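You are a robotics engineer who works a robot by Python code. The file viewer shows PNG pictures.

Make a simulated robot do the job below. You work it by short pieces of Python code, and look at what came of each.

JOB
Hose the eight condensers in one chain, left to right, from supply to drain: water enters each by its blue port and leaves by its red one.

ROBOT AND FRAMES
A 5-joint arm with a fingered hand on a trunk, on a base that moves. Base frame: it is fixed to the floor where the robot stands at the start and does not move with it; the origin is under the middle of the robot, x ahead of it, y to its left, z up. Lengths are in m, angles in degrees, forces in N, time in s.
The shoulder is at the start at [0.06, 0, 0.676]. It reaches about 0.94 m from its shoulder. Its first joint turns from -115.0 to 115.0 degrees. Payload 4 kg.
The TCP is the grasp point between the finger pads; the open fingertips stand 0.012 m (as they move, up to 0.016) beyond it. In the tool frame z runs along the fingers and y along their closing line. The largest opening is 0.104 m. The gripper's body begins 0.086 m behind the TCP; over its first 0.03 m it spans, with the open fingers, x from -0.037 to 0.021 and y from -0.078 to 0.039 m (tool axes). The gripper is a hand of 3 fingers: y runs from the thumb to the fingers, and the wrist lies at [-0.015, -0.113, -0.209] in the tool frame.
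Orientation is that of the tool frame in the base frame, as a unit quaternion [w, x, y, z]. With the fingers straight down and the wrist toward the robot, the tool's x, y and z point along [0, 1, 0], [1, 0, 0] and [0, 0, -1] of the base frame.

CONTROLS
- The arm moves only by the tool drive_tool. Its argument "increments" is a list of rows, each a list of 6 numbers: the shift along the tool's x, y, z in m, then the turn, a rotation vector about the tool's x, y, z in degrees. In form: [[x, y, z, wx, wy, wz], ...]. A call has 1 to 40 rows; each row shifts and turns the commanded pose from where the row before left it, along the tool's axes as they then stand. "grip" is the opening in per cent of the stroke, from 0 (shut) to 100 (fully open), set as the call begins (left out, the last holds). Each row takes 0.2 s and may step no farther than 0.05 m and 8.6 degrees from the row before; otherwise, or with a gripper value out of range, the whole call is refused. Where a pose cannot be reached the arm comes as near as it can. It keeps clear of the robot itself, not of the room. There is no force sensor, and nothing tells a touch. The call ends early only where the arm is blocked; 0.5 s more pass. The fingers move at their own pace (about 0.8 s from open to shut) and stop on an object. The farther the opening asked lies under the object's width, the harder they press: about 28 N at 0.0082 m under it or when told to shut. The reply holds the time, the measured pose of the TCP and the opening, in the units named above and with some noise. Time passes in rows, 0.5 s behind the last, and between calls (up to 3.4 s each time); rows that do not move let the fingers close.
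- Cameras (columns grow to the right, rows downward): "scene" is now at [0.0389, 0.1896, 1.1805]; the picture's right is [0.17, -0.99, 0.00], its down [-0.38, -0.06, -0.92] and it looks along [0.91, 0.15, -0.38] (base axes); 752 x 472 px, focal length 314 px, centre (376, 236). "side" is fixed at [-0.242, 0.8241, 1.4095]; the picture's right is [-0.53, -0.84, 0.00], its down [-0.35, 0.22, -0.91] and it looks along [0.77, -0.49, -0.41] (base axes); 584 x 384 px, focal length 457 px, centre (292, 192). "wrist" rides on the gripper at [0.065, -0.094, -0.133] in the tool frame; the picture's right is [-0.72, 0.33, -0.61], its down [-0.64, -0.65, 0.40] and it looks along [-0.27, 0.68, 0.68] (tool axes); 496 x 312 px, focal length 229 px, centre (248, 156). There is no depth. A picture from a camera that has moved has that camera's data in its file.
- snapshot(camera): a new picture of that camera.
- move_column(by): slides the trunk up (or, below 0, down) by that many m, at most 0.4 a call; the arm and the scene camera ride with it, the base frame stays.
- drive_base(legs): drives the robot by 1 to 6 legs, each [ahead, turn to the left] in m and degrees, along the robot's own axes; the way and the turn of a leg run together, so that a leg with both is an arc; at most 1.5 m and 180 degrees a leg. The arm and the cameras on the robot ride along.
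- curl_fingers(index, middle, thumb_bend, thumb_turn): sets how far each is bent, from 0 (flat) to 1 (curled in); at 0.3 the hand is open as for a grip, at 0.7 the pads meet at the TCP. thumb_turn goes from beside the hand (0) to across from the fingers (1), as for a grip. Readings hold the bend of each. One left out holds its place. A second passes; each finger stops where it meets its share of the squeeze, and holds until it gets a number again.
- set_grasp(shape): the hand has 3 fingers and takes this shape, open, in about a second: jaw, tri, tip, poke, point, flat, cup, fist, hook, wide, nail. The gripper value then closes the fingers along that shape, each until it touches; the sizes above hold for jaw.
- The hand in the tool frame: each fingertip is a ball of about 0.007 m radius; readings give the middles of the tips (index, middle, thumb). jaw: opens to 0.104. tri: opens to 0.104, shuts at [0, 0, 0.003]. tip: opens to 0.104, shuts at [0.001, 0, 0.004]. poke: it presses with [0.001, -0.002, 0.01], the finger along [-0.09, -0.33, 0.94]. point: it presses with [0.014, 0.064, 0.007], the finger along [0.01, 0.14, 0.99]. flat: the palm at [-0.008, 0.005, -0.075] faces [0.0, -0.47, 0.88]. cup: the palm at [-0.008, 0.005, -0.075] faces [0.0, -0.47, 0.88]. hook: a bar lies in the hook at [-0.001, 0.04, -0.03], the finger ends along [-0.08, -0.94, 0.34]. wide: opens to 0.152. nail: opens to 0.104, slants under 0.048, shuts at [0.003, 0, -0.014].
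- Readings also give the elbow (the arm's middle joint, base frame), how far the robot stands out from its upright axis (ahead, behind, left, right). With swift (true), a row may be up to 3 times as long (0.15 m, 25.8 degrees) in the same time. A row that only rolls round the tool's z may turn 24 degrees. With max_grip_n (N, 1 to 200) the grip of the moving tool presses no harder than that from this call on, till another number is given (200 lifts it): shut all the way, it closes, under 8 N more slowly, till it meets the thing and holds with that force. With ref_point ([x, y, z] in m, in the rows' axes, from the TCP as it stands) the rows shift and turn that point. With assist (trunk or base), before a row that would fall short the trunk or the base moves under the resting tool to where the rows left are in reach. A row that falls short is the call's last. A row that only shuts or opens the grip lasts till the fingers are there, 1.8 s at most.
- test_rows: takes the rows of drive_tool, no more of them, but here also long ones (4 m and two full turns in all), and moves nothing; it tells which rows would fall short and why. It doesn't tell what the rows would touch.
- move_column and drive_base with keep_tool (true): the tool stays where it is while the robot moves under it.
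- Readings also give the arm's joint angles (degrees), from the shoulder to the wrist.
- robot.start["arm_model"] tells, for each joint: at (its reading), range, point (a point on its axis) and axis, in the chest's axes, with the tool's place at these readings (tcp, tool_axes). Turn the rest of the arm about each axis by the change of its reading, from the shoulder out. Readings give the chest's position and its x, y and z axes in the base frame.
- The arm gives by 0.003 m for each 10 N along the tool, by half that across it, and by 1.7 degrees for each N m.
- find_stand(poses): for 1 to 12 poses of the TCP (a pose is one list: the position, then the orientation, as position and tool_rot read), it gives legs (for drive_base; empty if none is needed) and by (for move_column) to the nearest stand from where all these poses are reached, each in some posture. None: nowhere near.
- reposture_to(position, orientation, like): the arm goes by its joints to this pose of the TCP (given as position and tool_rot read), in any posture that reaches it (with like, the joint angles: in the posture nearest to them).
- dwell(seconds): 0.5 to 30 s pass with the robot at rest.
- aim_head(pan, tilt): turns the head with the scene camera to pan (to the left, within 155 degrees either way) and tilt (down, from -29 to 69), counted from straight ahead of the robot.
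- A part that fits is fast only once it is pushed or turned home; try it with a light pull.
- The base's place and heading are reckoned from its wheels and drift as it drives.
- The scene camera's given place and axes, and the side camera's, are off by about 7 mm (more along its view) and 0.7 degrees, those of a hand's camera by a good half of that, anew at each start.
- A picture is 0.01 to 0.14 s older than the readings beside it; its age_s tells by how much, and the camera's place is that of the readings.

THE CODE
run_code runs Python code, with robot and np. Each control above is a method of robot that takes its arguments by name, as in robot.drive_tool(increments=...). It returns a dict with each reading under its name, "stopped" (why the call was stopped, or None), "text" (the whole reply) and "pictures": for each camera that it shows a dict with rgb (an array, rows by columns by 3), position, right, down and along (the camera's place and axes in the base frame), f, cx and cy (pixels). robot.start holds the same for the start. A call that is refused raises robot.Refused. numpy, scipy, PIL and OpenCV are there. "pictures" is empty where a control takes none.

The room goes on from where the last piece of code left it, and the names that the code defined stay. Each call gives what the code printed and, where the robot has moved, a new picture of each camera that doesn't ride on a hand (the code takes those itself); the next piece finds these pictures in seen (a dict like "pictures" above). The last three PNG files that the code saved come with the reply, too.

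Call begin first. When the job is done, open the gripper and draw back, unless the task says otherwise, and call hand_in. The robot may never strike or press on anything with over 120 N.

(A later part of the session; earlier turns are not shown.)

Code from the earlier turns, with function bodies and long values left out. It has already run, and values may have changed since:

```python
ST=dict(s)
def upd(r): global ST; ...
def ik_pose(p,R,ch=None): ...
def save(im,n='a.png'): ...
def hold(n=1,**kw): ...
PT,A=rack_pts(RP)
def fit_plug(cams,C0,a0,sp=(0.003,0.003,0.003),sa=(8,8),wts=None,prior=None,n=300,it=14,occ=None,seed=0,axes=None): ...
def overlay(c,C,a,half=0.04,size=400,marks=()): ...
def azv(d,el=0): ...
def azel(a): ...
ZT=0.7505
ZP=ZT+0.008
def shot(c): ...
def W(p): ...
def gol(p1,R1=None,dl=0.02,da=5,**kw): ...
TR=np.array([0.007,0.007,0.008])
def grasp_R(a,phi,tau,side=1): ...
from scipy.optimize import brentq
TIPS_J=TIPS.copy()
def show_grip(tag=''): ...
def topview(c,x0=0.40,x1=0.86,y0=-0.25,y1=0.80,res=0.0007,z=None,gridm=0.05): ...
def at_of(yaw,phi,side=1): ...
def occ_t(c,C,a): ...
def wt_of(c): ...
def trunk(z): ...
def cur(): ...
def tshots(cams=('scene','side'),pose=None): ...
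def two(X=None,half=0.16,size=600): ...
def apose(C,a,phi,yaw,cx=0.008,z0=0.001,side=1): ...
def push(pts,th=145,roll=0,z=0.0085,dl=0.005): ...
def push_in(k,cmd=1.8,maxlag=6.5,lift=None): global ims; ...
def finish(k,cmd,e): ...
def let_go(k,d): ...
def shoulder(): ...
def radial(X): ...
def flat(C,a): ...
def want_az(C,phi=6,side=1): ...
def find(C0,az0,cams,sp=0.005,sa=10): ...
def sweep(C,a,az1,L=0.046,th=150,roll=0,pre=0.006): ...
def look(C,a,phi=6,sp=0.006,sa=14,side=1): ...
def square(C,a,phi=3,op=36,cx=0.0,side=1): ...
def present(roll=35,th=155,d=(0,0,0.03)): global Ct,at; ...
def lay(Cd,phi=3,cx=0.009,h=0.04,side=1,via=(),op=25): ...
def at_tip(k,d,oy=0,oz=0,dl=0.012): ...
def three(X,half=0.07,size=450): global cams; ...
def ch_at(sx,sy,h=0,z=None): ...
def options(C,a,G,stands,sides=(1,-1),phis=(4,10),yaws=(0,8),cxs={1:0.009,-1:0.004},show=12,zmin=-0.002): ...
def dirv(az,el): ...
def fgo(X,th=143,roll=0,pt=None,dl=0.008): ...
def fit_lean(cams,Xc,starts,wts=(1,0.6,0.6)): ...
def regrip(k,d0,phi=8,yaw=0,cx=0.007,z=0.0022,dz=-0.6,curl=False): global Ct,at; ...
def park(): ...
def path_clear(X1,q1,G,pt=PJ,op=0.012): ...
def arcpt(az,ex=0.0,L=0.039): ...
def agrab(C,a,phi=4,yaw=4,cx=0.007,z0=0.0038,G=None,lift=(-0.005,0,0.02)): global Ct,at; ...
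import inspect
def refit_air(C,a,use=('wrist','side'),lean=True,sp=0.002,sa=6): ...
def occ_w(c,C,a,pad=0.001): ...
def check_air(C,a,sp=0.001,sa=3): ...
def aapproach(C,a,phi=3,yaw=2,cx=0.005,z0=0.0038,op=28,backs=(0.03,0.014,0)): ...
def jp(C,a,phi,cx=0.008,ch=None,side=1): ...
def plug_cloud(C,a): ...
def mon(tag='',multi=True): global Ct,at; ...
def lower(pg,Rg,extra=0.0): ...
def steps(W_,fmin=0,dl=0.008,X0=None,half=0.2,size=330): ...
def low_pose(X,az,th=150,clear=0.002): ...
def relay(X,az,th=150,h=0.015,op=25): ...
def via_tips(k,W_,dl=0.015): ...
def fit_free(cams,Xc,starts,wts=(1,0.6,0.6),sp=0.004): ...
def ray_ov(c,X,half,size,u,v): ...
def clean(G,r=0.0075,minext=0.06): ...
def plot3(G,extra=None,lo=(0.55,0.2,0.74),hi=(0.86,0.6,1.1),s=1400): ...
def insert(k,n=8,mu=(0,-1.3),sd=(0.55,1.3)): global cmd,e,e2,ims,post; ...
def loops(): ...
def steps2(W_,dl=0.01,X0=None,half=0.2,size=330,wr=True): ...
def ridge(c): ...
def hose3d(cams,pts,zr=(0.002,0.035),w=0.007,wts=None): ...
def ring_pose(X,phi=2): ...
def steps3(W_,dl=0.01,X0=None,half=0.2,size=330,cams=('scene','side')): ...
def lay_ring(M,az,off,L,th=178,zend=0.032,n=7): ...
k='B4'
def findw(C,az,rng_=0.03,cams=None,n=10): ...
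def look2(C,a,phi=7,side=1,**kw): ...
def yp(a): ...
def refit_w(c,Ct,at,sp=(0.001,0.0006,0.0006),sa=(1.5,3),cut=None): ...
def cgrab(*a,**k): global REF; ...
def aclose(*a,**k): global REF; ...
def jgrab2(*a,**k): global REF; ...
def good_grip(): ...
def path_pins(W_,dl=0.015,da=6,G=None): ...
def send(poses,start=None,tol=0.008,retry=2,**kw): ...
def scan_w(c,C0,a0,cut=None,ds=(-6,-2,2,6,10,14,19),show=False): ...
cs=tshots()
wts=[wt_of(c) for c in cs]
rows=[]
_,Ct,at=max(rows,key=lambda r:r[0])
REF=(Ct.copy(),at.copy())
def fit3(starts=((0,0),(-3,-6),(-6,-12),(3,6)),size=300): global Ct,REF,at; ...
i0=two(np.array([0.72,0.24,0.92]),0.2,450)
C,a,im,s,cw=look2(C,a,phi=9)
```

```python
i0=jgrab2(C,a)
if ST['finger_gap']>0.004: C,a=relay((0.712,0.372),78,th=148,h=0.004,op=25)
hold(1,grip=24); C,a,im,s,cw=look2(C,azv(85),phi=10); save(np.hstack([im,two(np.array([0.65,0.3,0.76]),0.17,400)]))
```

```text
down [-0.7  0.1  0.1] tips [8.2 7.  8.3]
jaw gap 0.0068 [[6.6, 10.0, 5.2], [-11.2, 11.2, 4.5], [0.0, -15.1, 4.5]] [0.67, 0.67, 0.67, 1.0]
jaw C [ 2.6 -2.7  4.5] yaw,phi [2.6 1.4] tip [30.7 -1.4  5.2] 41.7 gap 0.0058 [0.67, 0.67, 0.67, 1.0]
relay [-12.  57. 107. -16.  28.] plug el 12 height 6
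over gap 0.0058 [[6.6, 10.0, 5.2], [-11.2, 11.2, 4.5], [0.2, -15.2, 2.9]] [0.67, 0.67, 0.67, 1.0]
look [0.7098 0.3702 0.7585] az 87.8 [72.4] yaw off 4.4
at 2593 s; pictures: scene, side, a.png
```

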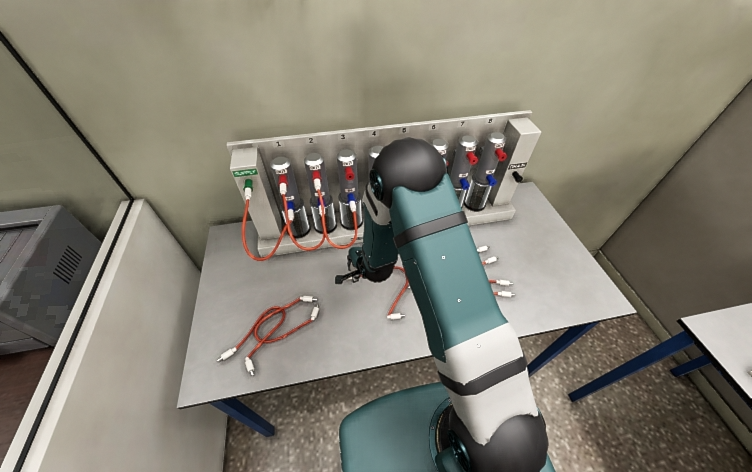

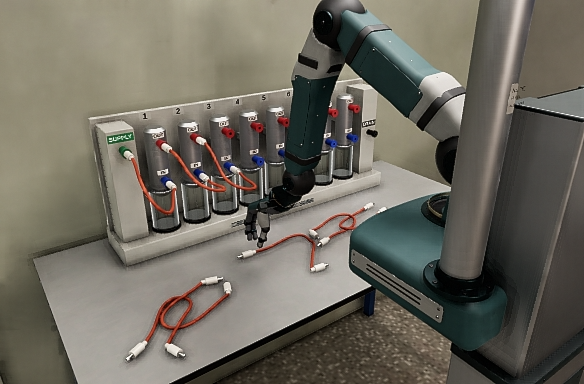

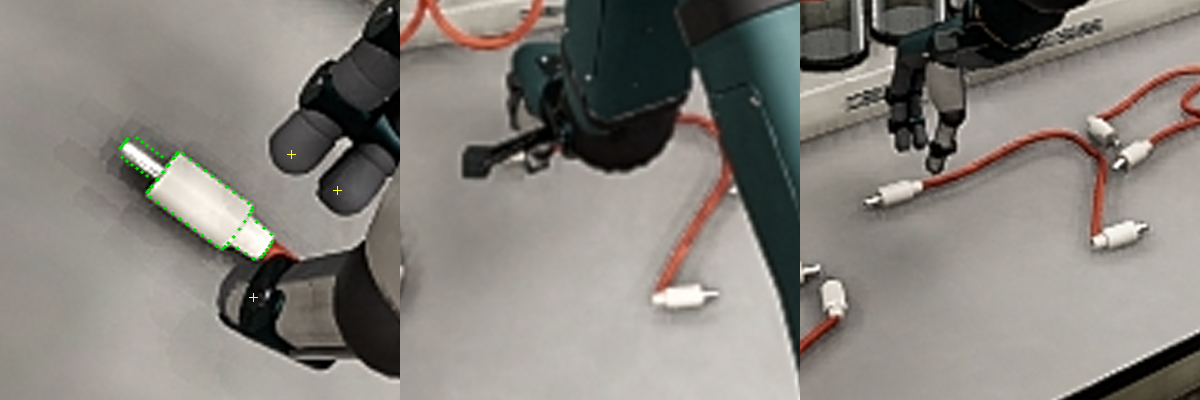

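```python
def high_path(k,y0):
    P_=PT[k]; x=P_[0]; y=P_[1]
    return [((x-0.143,y0-0.065,0.84),135,35),((x-0.118,y+0.012,0.93),122,65),((x-0.078,y+0.005,1.02),112,85),((x-0.060,y+0.005,1.085),105,88)],[((x-0.068,y+0.003,1.0),125,85),((x-0.078,y-0.004,0.953),156,66)]
Wa,Wb=high_path(k,0.37); path_pins([((0.71,0.362,0.772),143,13)]+Wa+Wb,G=loops())
pg,Rg,ims=cgrab(C,a,phi=10,cx=0.007,pre=21,op=24,lift=0.012)
if good_grip():
    send(path_pins(Wa,dl=0.014)); i0=two(np.array([0.72,0.24,0.92]),0.2,450)
    send(path_pins(Wb,dl=0.014)); im=fit3(); show_grip(); save(np.vstack([im,i0,two(np.array([0.72,0.24,0.87]),0.2,450)]))
```

```text
clear -5
yaw off 4.5 [-12.  58. 112. -31.  15.] table -1 rack 83
down [ 0.   0.2 -0.4] tips [11.   7.8  8.4]
curl gap 0.0096 [[7.3, 13.9, 2.8], [-11.5, 10.2, 3.3], [1.9, -10.4, 2.9]] [0.65, 0.69, 0.67, 1.0]
up gap 0.0093 [[8.1, 14.2, 3.2], [-11.5, 10.2, 3.3], [1.9, -10.4, 2.9]] [0.66, 0.69, 0.67, 1.0]
grab C [8.2 0.5 6.1] yaw,phi [ 3.7 11.8] tip [35.6  2.3 11.8] 51.1 gap 0.0093 [0.66, 0.69, 0.67, 1.0]
row 18 fell short, resuming
in hand [ 6.5 -0.4  5.3] yaw 1.5 phi 4.0 beta 4.1 [8.8, 13.2, 6.0] gap 0.0 [16, 17, 16, 15]
 gap 0.0 [[6.5, 9.6, 1.8], [-11.0, 3.4, -0.6], [0.8, 2.2, -2.1]] [0.7, 0.72, 0.71, 1.0]
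at 2611 s; pictures: scene, side, a.png
```

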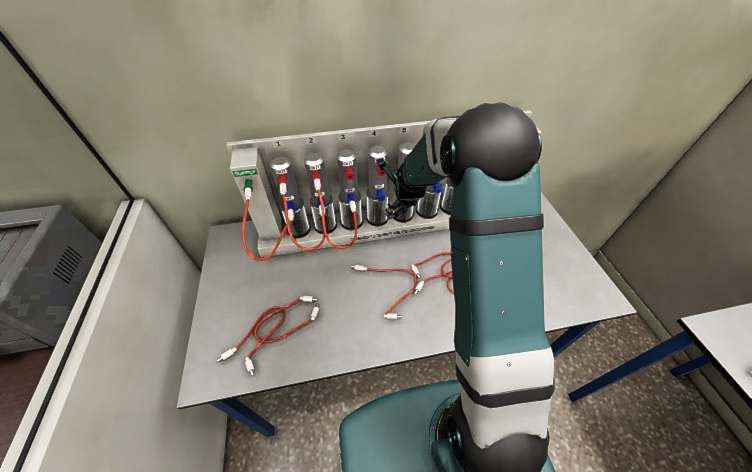

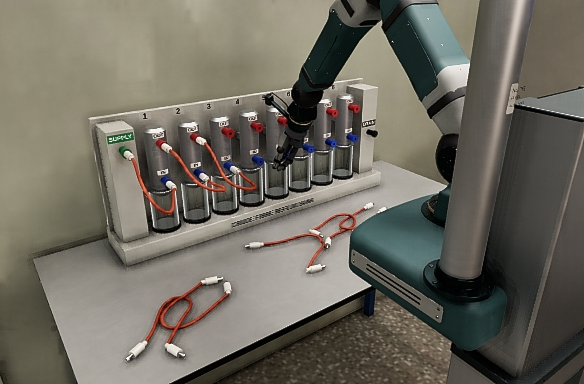

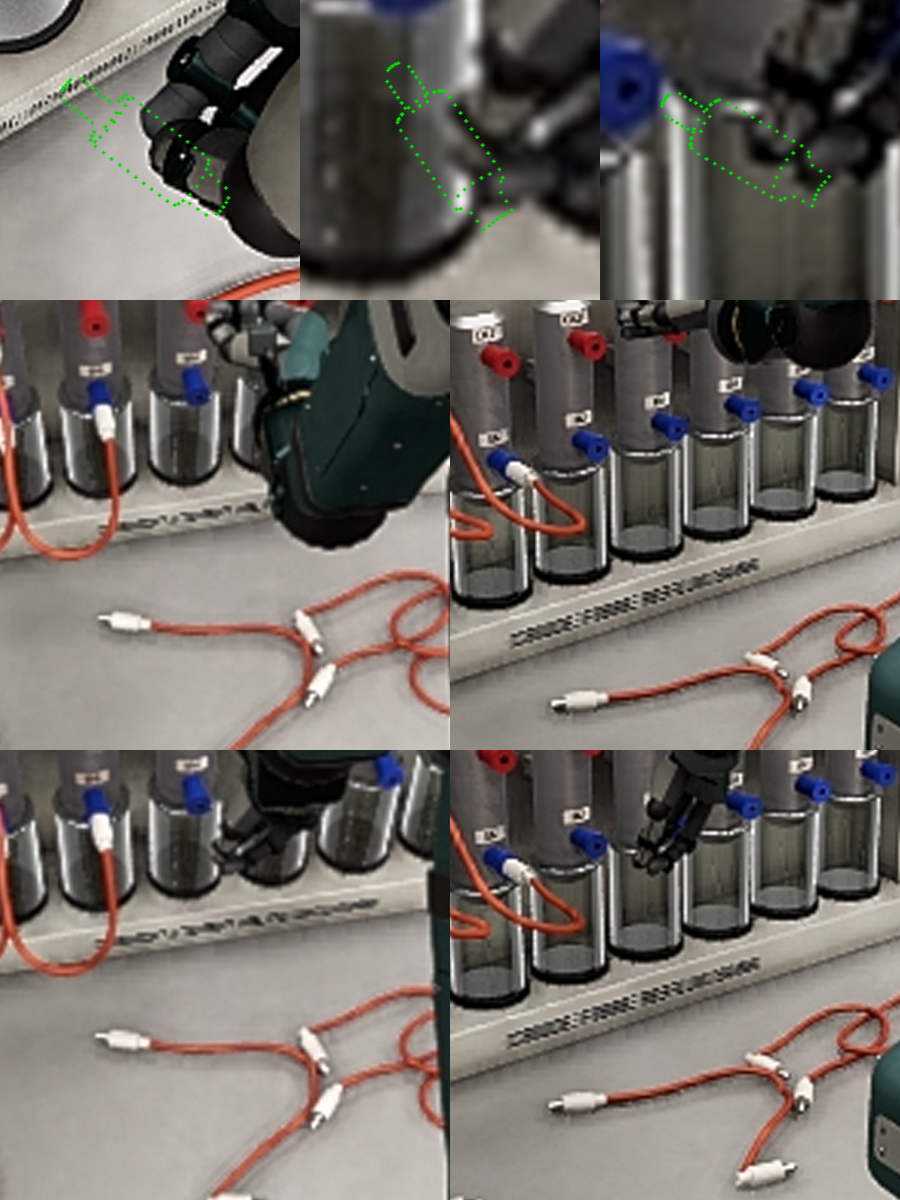

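```python
upd(robot.set_grasp(shape='jaw')); hold(1,grip=24)
send(path_pins([((0.70,0.20,0.95),152,30),((0.60,0.14,0.90),155,0)],dl=0.025,da=8)); hold(1)
cs_=W(shot('scene')); cd_=W(shot('side')); cw=W(shot('wrist'))
save(np.hstack([topview(c,0.48,0.80,0.04,0.44,res=0.0006) for c in (cw,cs_)]))
```

```text
at 2617 s; pictures: scene, side, a.png
```

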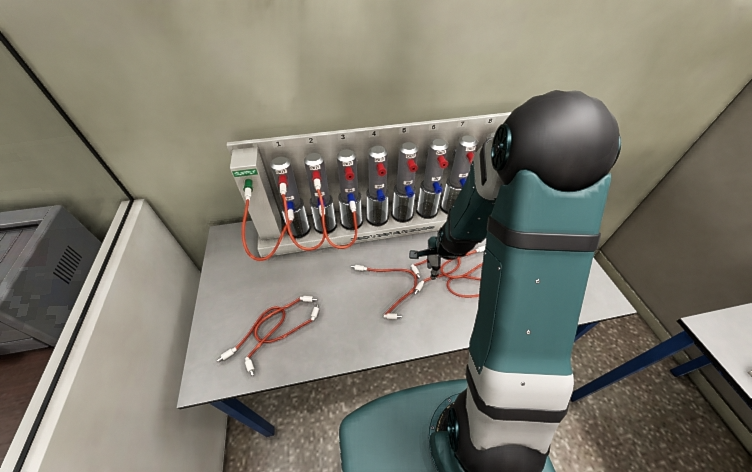

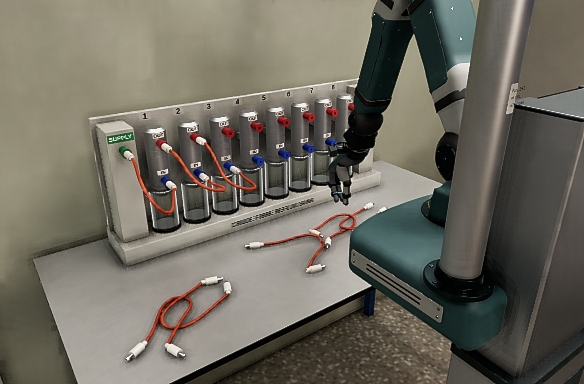

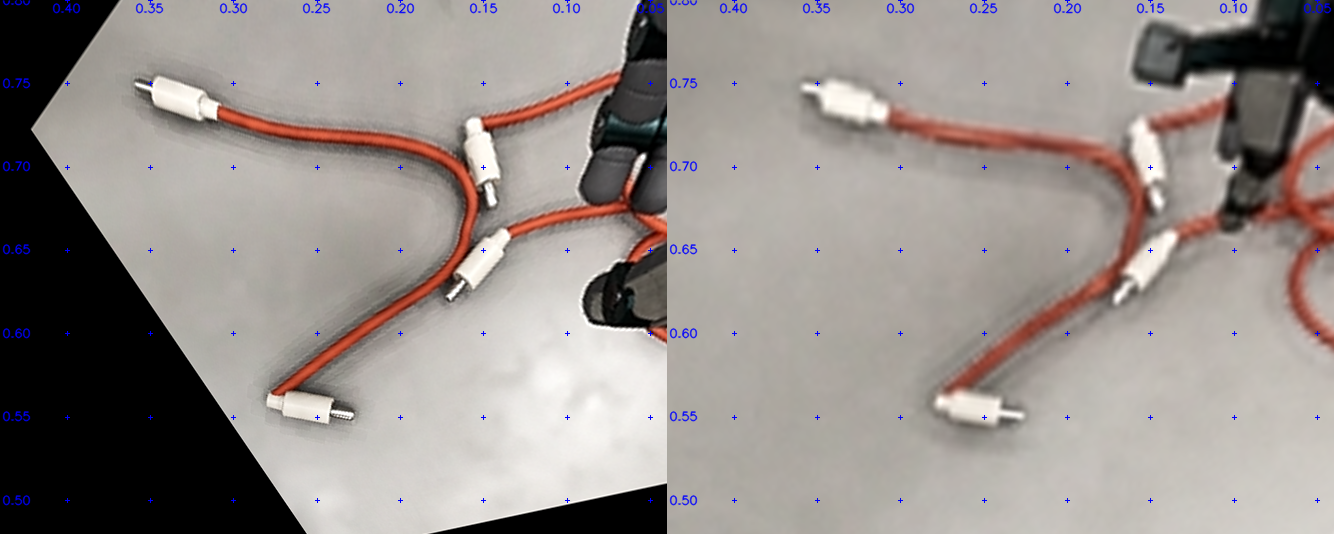

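```python
C,a,s=findw([0.556,0.255],-100,0.006,[cw,cs_,cd_])
C,a=sweep(C,a,170,L=0.045)
send(path_pins([((0.60,0.19,0.88),155,0)],dl=0.025,da=8)); hold(1)
cs_=W(shot('scene')); cd_=W(shot('side')); cw=W(shot('wrist')); C,a,s=findw(C,azel(a)[0],0.02,[cw,cs_,cd_])
save(np.hstack([topview(c,0.44,0.80,0.10,0.44,res=0.0008) for c in (cw,cs_)]))
```

```text
found [0.5561 0.2551 0.7585] az -99.8 [61.8, 56.2, 56.4]
found [0.5401 0.2835 0.7585] az 173.9 [66.9, 55.2, 37.6]
at 2633 s; pictures: scene, side, a.png
```

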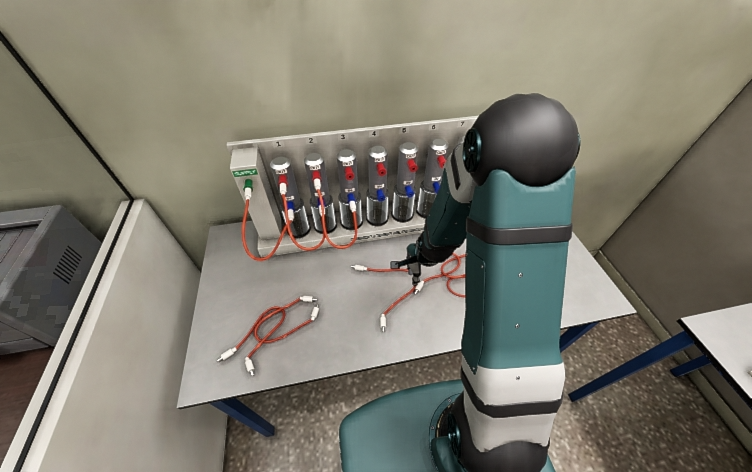

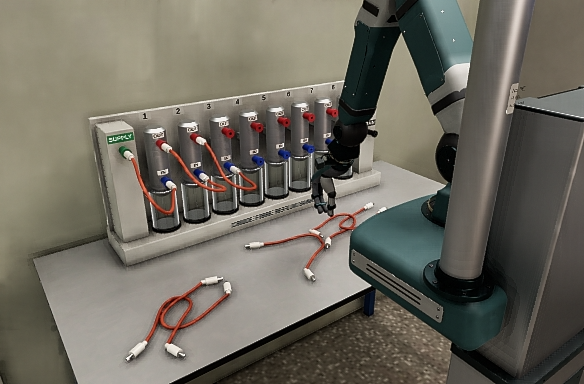

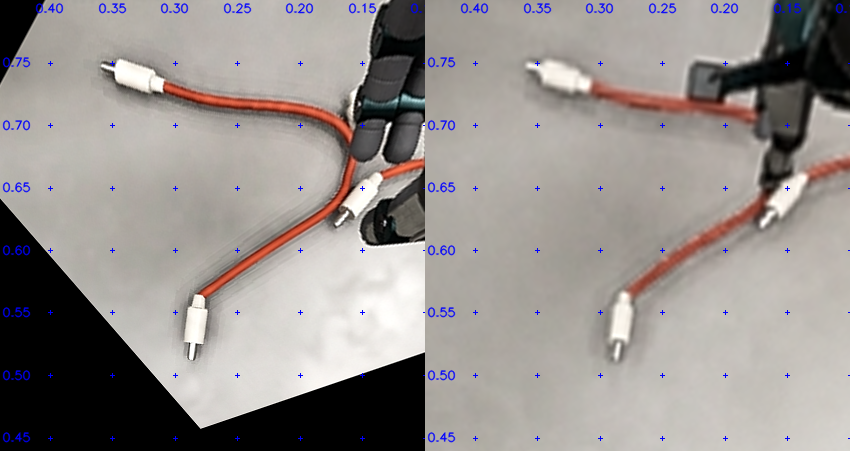

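```python
trunk(1.19)
C,a=sweep(C,a,83,L=0.045)
C,a,im,s,cw=look2(C,a,phi=8); save(np.hstack([im,two(np.array([0.62,0.3,0.76]),0.17,400)]))
```

```text
look [0.5711 0.3122 0.7585] az 108.9 [66.9] yaw off -17.3
at 2650 s; pictures: scene, side, a.png
```

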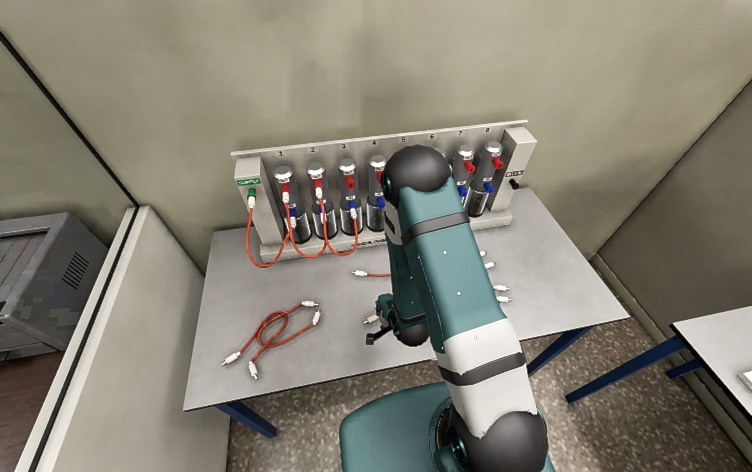

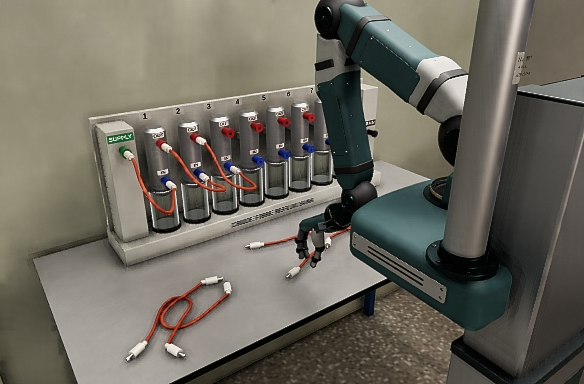

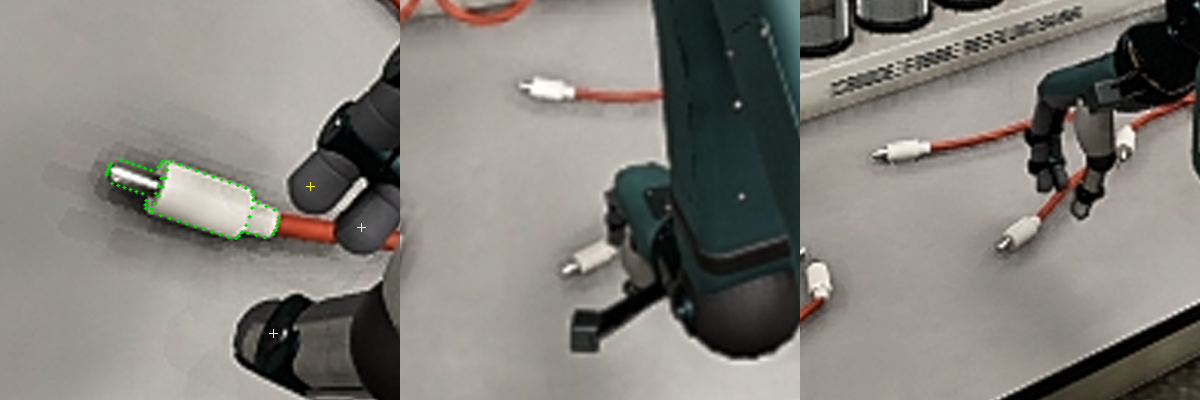

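```python
i0=jgrab2(C,a)
if ST['finger_gap']>0.004: C,a=relay((0.59,0.315),84,th=150,h=0.004,op=25)
hold(1,grip=24); C,a,im,s,cw=look2(C,azv(85),phi=8); save(np.hstack([im,two(np.array([0.65,0.3,0.76]),0.17,400)]))
```

```text
down [0.5 0.4 0.8] tips [8.9 8.2 9.4]
jaw gap 0.0118 [[5.9, 10.2, 4.0], [-11.4, 11.7, 4.1], [1.5, -13.3, 2.9]] [0.68, 0.66, 0.64, 1.0]
jaw C [ 2.7 -2.5  4.6] yaw,phi [-4.8  2. ] tip [30.6 -4.9  5.5] 42.7 gap 0.0117 [0.68, 0.66, 0.64, 1.0]
relay [ -9.  57. 128. -35.  25.] plug el 11 height 6
over gap 0.0098 [[5.9, 10.2, 4.0], [-11.4, 11.7, 4.1], [1.0, -15.2, 2.8]] [0.68, 0.66, 0.65, 1.0]
look [0.5827 0.3189 0.7585] az 103.9 [63.8] yaw off -11.7
at 2665 s; pictures: scene, side, a.png
```

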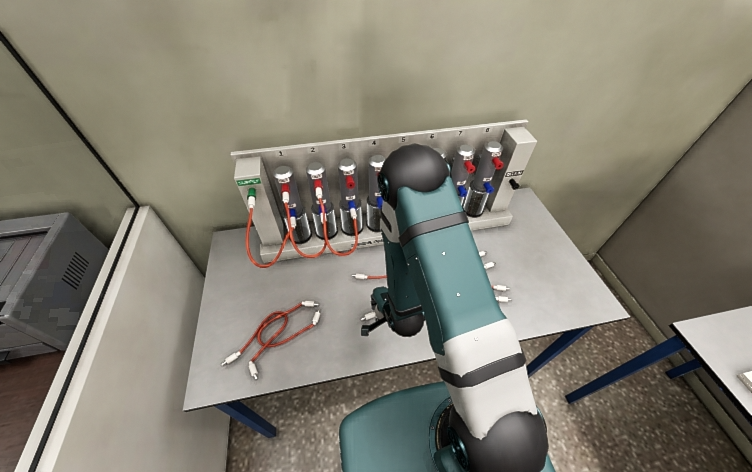

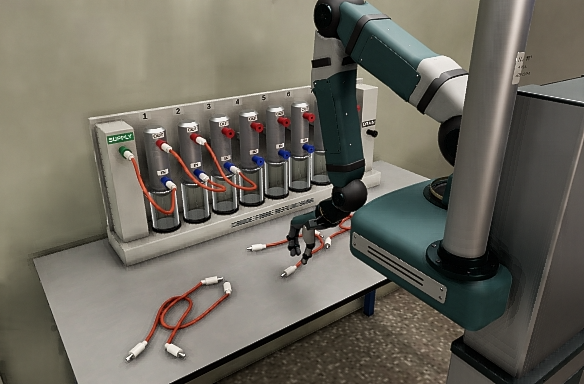

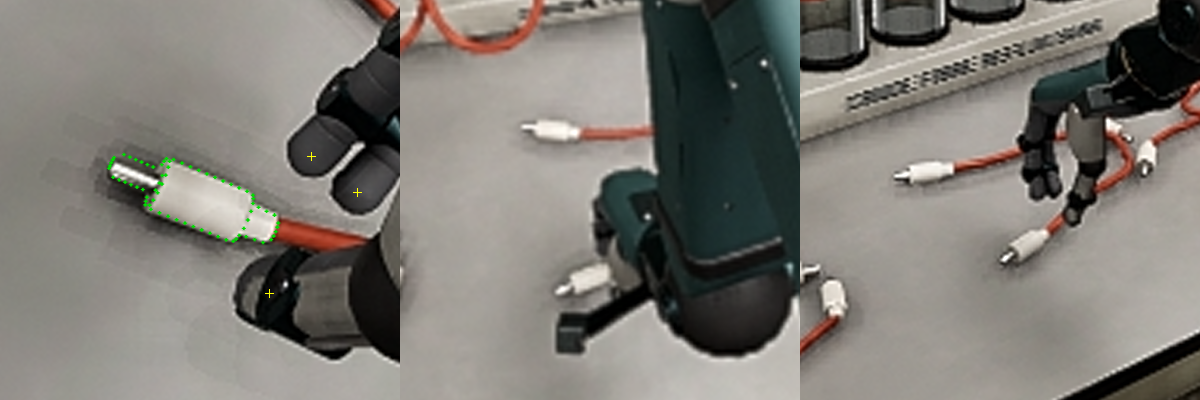

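```python
C,a=sweep(C,a,66,L=0.047)
C,a,im,s,cw=look2(C,azv(82),phi=8); save(np.hstack([im,two(np.array([0.65,0.3,0.76]),0.17,400)]))
```

```text
look [0.605  0.3237 0.7585] az 94.8 [68.3] yaw off -2.6
at 2678 s; pictures: scene, side, a.png
```

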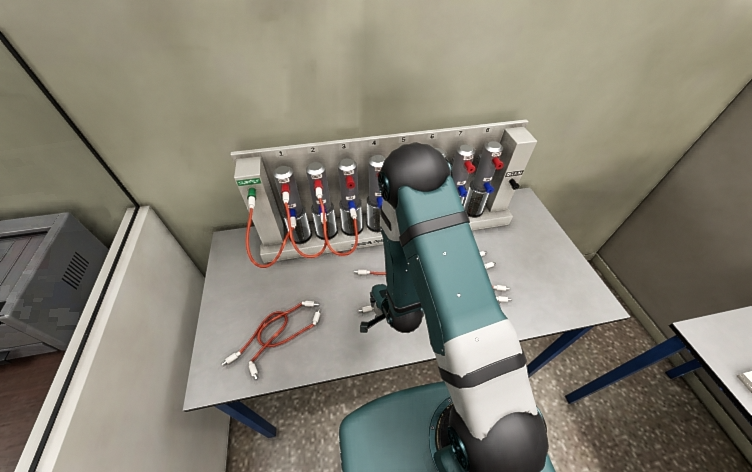

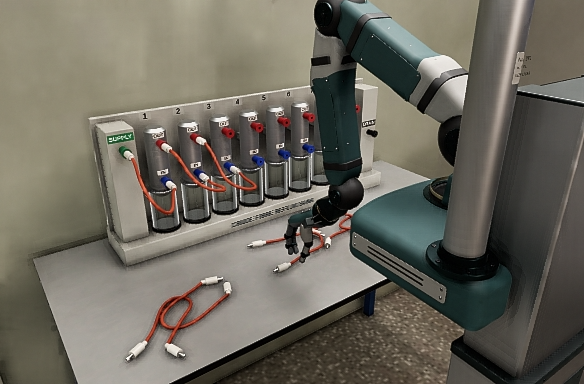

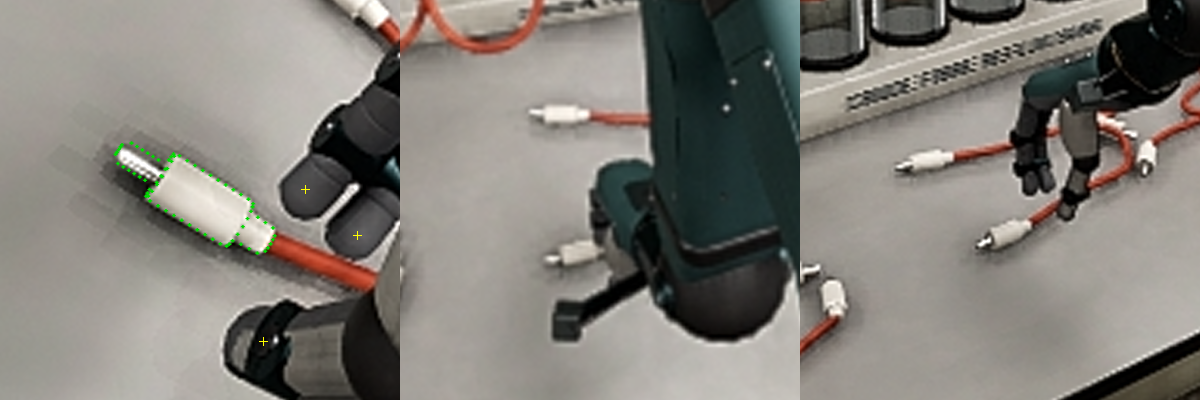

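```python
C,a=sweep(C,a,62,L=0.047)
C,a,im,s,cw=look2(C+[0.008,0,0],azv(85),phi=8); save(np.hstack([im,two(np.array([0.65,0.3,0.76]),0.17,400)]))
```

```text
look [0.6266 0.3278 0.7585] az 87.7 [65.4] yaw off 4.5
at 2691 s; pictures: scene, side, a.png
```

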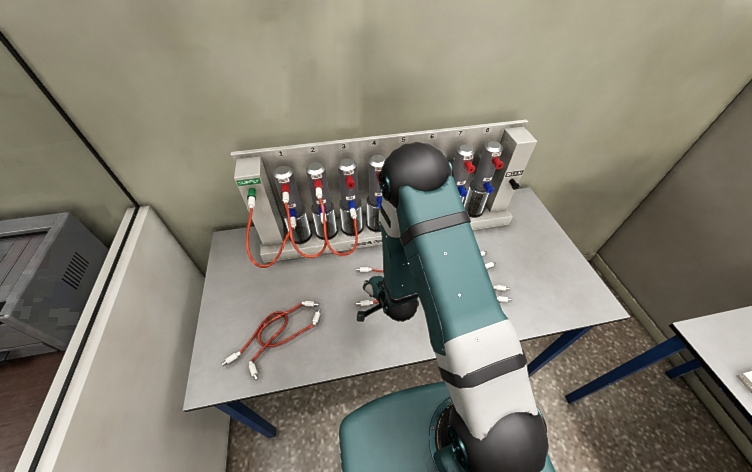

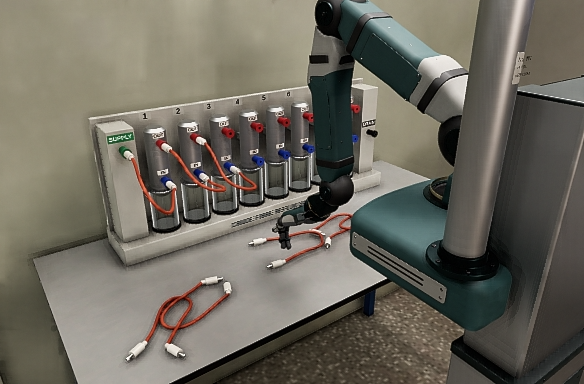

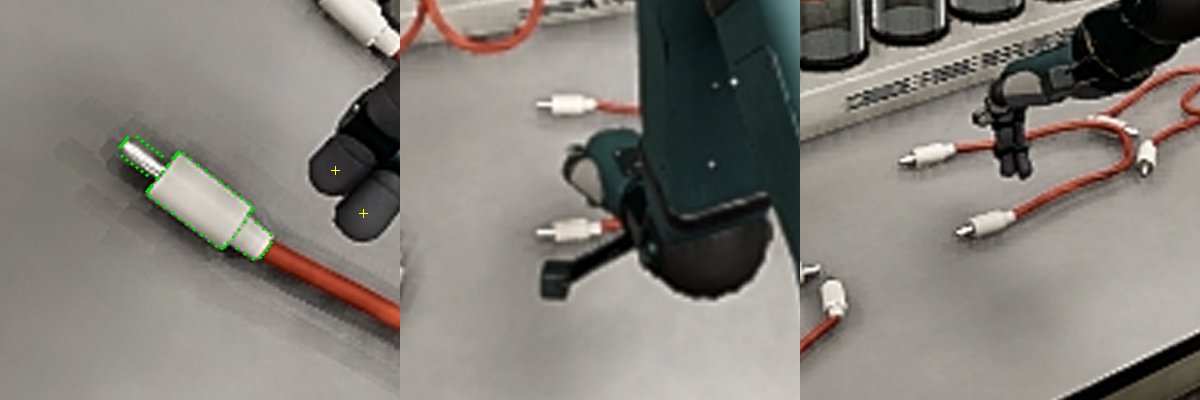

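```python
print(ST['shape']); show_grip()
gol(cur()[0]+[0,0,0.02]); upd(robot.set_grasp(shape='jaw')); hold(3); show_grip(); hold(3,grip=24); show_grip()
save(two(cur()[0],0.1,400))
```

```text
jaw
 gap 0.0107 [[1.8, 26.0, 3.6], [-11.1, 21.4, 4.0], [18.9, 46.2, -37.8]] [0.55, 0.6, 1.0, 0.0]
 gap 0.0439 [[-2.3, 58.3, 1.2], [-13.3, 57.8, 3.2], [12.4, 45.2, -40.6]] [0.3, 0.31, 1.0, 0.0]
 gap 0.0143 [[-0.5, 33.1, 4.0], [-12.0, 20.4, 4.5], [17.2, 46.3, -37.4]] [0.5, 0.6, 1.0, 0.0]
at 2698 s; pictures: scene, side, a.png
```

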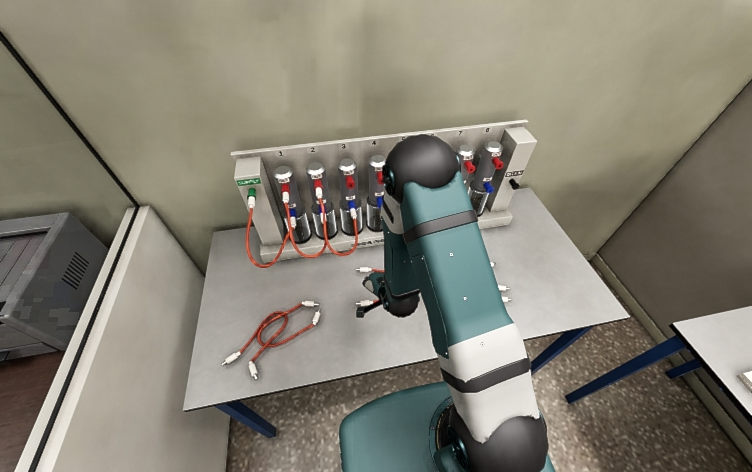

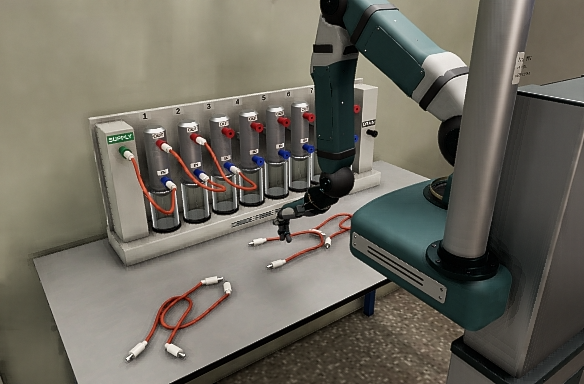

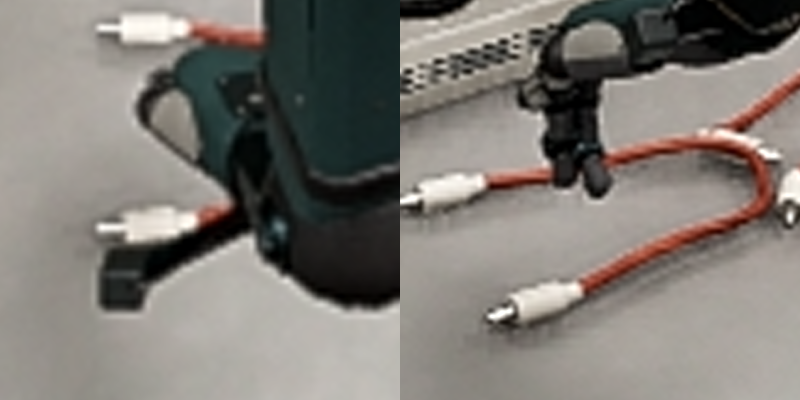

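```python
gol(cur()[0]+[-0.01,0,0.04])
upd(robot.curl_fingers(thumb_bend=0.0,thumb_turn=0.0,index=0.6,middle=0.6)); hold(2); show_grip()
if ST['bend'][2]>0.5:
    upd(robot.set_grasp(shape='flat')); hold(3); show_grip()
upd(robot.set_grasp(shape='jaw')); hold(3); show_grip(); hold(2,grip=24); show_grip()
save(two(cur()[0],0.1,400))
```

```text
gap 0.1285 [[5.8, 20.5, 3.8], [-11.2, 19.7, 3.9], [105.6, -44.7, -75.2]] [0.6, 0.6, 0.15, 0.09]
 gap 0.0985 [[7.1, 59.4, 3.1], [-10.9, 59.2, 3.9], [-0.2, -60.6, 0.9]] [0.3, 0.3, 0.34, 0.97]
 gap 0.0235 [[5.0, 19.2, 4.0], [-12.1, 18.5, 4.2], [0.2, -20.5, 3.2]] [0.61, 0.6, 0.61, 1.0]
at 2708 s; pictures: scene, side, a.png
```

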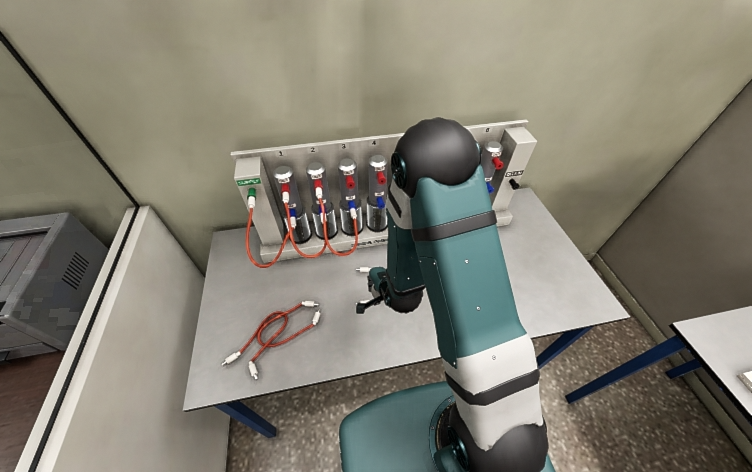

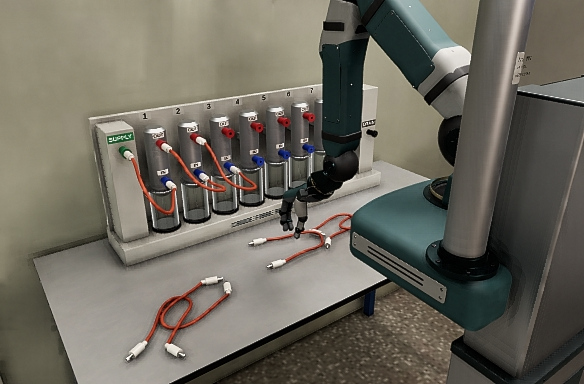

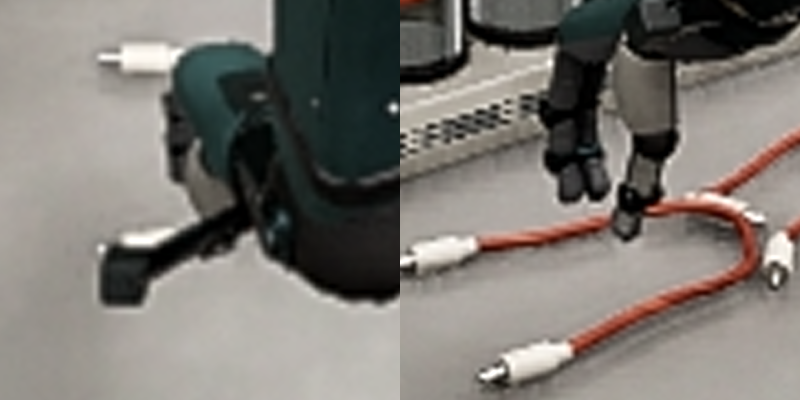

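```python
def jaw(op=25):
    upd(robot.set_grasp(shape='jaw')); hold(1)
    if ST['bend'][3]<0.6:
        print('thumb hooked'); upd(robot.curl_fingers(thumb_bend=0.0,thumb_turn=0.0)); hold(2); upd(robot.set_grasp(shape='jaw')); hold(2)
    hold(1,grip=op)
for f in ('sweep','push'):
    src=inspect.getsource(globals()[f]).replace("upd(robot.set_grasp(shape='jaw')); hold(1,grip=25)","gol(cur()[0]+[0,0,0.025]); jaw()"); exec(src)
C,a,im,s,cw=look2(C,a,phi=8)
pg,Rg,ims=cgrab(C,a,phi=8,cx=0.007,pre=21,op=24,lift=0.012)
if ST['finger_gap']>0.008:
    send(path_pins([((0.65,0.30,0.86),145,30)],dl=0.012,G=loops())); i0=two(np.array([0.70,0.27,0.84]),0.17,450)
    send(path_pins([((0.72,0.26,0.94),156,56)],dl=0.012,G=loops())); im=fit3(); show_grip(); save(np.vstack([im,i0,two(np.array([0.70,0.27,0.84]),0.17,450)]))
```

```text
look [0.6263 0.3272 0.7585] az 88.5 [66.1] yaw off 3.6
yaw off 3.7 [-10.  61. 125. -45.  13.] table -1 rack 168
down [-0.2 -0.2 -0.8] tips [8.7 5.8 8.9]
curl gap 0.0104 [[8.4, 10.2, 3.6], [-10.8, 7.3, -0.4], [0.4, -14.5, 3.6]] [0.69, 0.71, 0.69, 1.0]
up gap 0.0104 [[8.4, 10.2, 3.6], [-10.7, 9.5, 0.3], [0.0, -14.5, 3.9]] [0.69, 0.71, 0.69, 1.0]
grab C [ 8.5 -3.6  5.6] yaw,phi [-3.5 10.8] tip [36.  -5.3 10.9] 53.2 gap 0.0104 [0.69, 0.71, 0.69, 1.0]
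clear 42
clear 41
in hand [11.  -5.4  5.6] yaw -7.2 phi 1.5 beta -3.1 [9.2, 14.1, 4.7] gap 0.0003 [12, 16, 15, 10]
 gap 0.0003 [[6.8, 4.0, 0.5], [-11.0, 5.0, -2.6], [0.5, -4.8, 2.7]] [0.72, 0.72, 0.72, 1.0]
at 2722 s; pictures: scene, side, a.png
```

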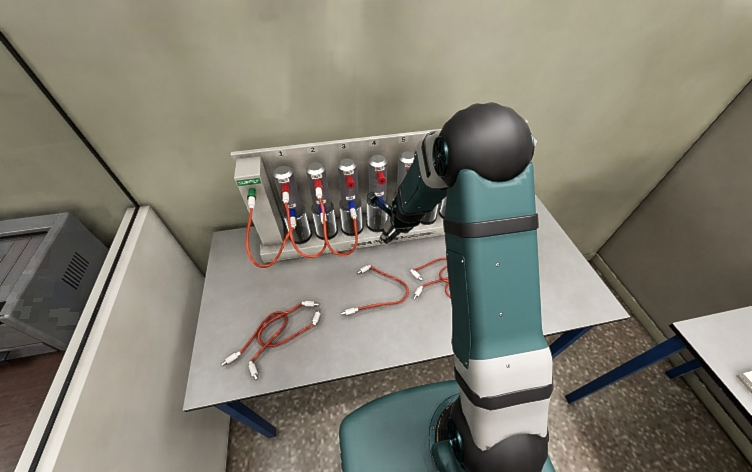

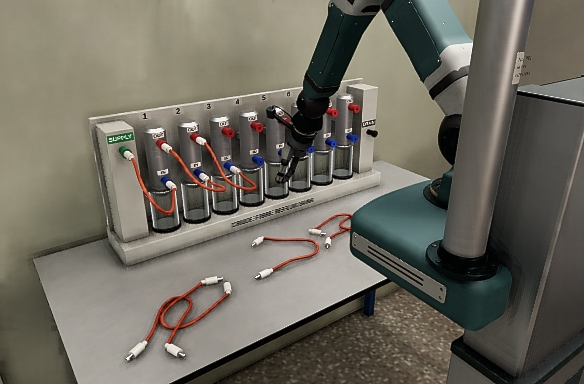

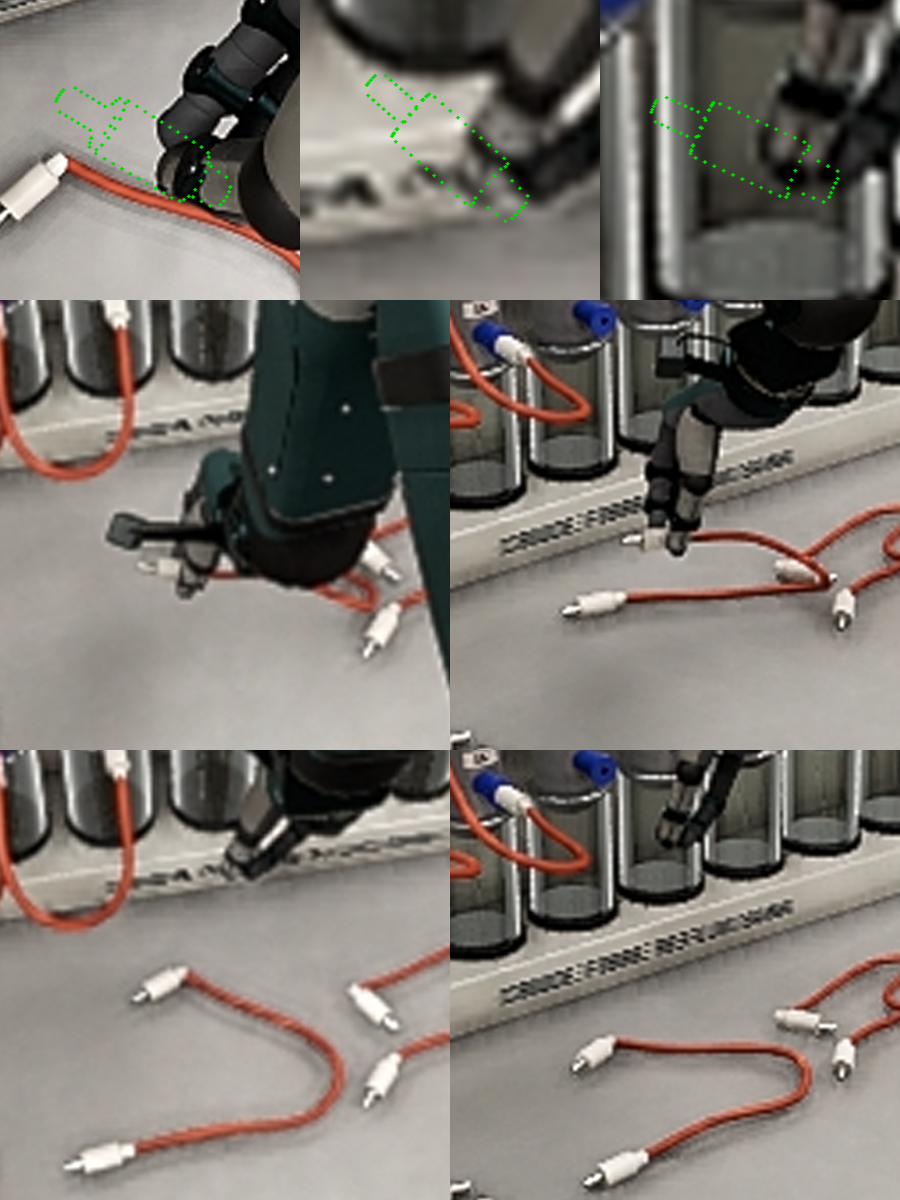

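```python
def jp2(C,a,phi,cx,tau):
    az0=azel(a)[0]
    def mk(d):
        R=grasp_R(azv(az0+d),phi,tau,1); T=TIPS_J@R.T
        p=C-a*cx-R@[0,-0.0005,0.004]; p[2]=ZT-np.min(T[:,2]-TR); return p,R
    d=brentq(lambda d: ik_pose(*mk(d))[1],-60,60); p,R=mk(d); return d,p,R,ik_pose(p,R)[0]
C=np.array([0.72,0.335,ZP])
for tau in (2,6,-2):
    d,p,R,q=jp2(C,azv(85),7,0.007,tau); print(tau,round(d,1),(((p+TIPS_J@R.T)[:,2]-ZT)*1000).round(1))
jaw(24); send(path_pins([((0.70,0.25,0.88),148,10)],dl=0.025,da=8))
cs_=W(shot('scene')); cd_=W(shot('side')); cw=W(shot('wrist')); C,a,s=findw(C,120,0.015,[cw,cs_,cd_])
trunk(1.14); C,a=sweep(C,a,78,L=0.047)
C,a,im,s,cw=look2(C,azv(85),phi=7); save(np.hstack([im,two(np.array([0.65,0.3,0.76]),0.17,400)]))
```

```text
2 7.3 [8.6 7.  8.8]
6 8.0 [9.9 8.4 8. ]
-2 6.4 [ 8.6  7.  11. ]
found [0.7535 0.3155 0.7585] az 117.2 [69.3, 52.3, 47.9]
look [0.7684 0.319  0.7585] az 65.3 [66.6] yaw off 24.4
at 2744 s; pictures: scene, side, a.png
```

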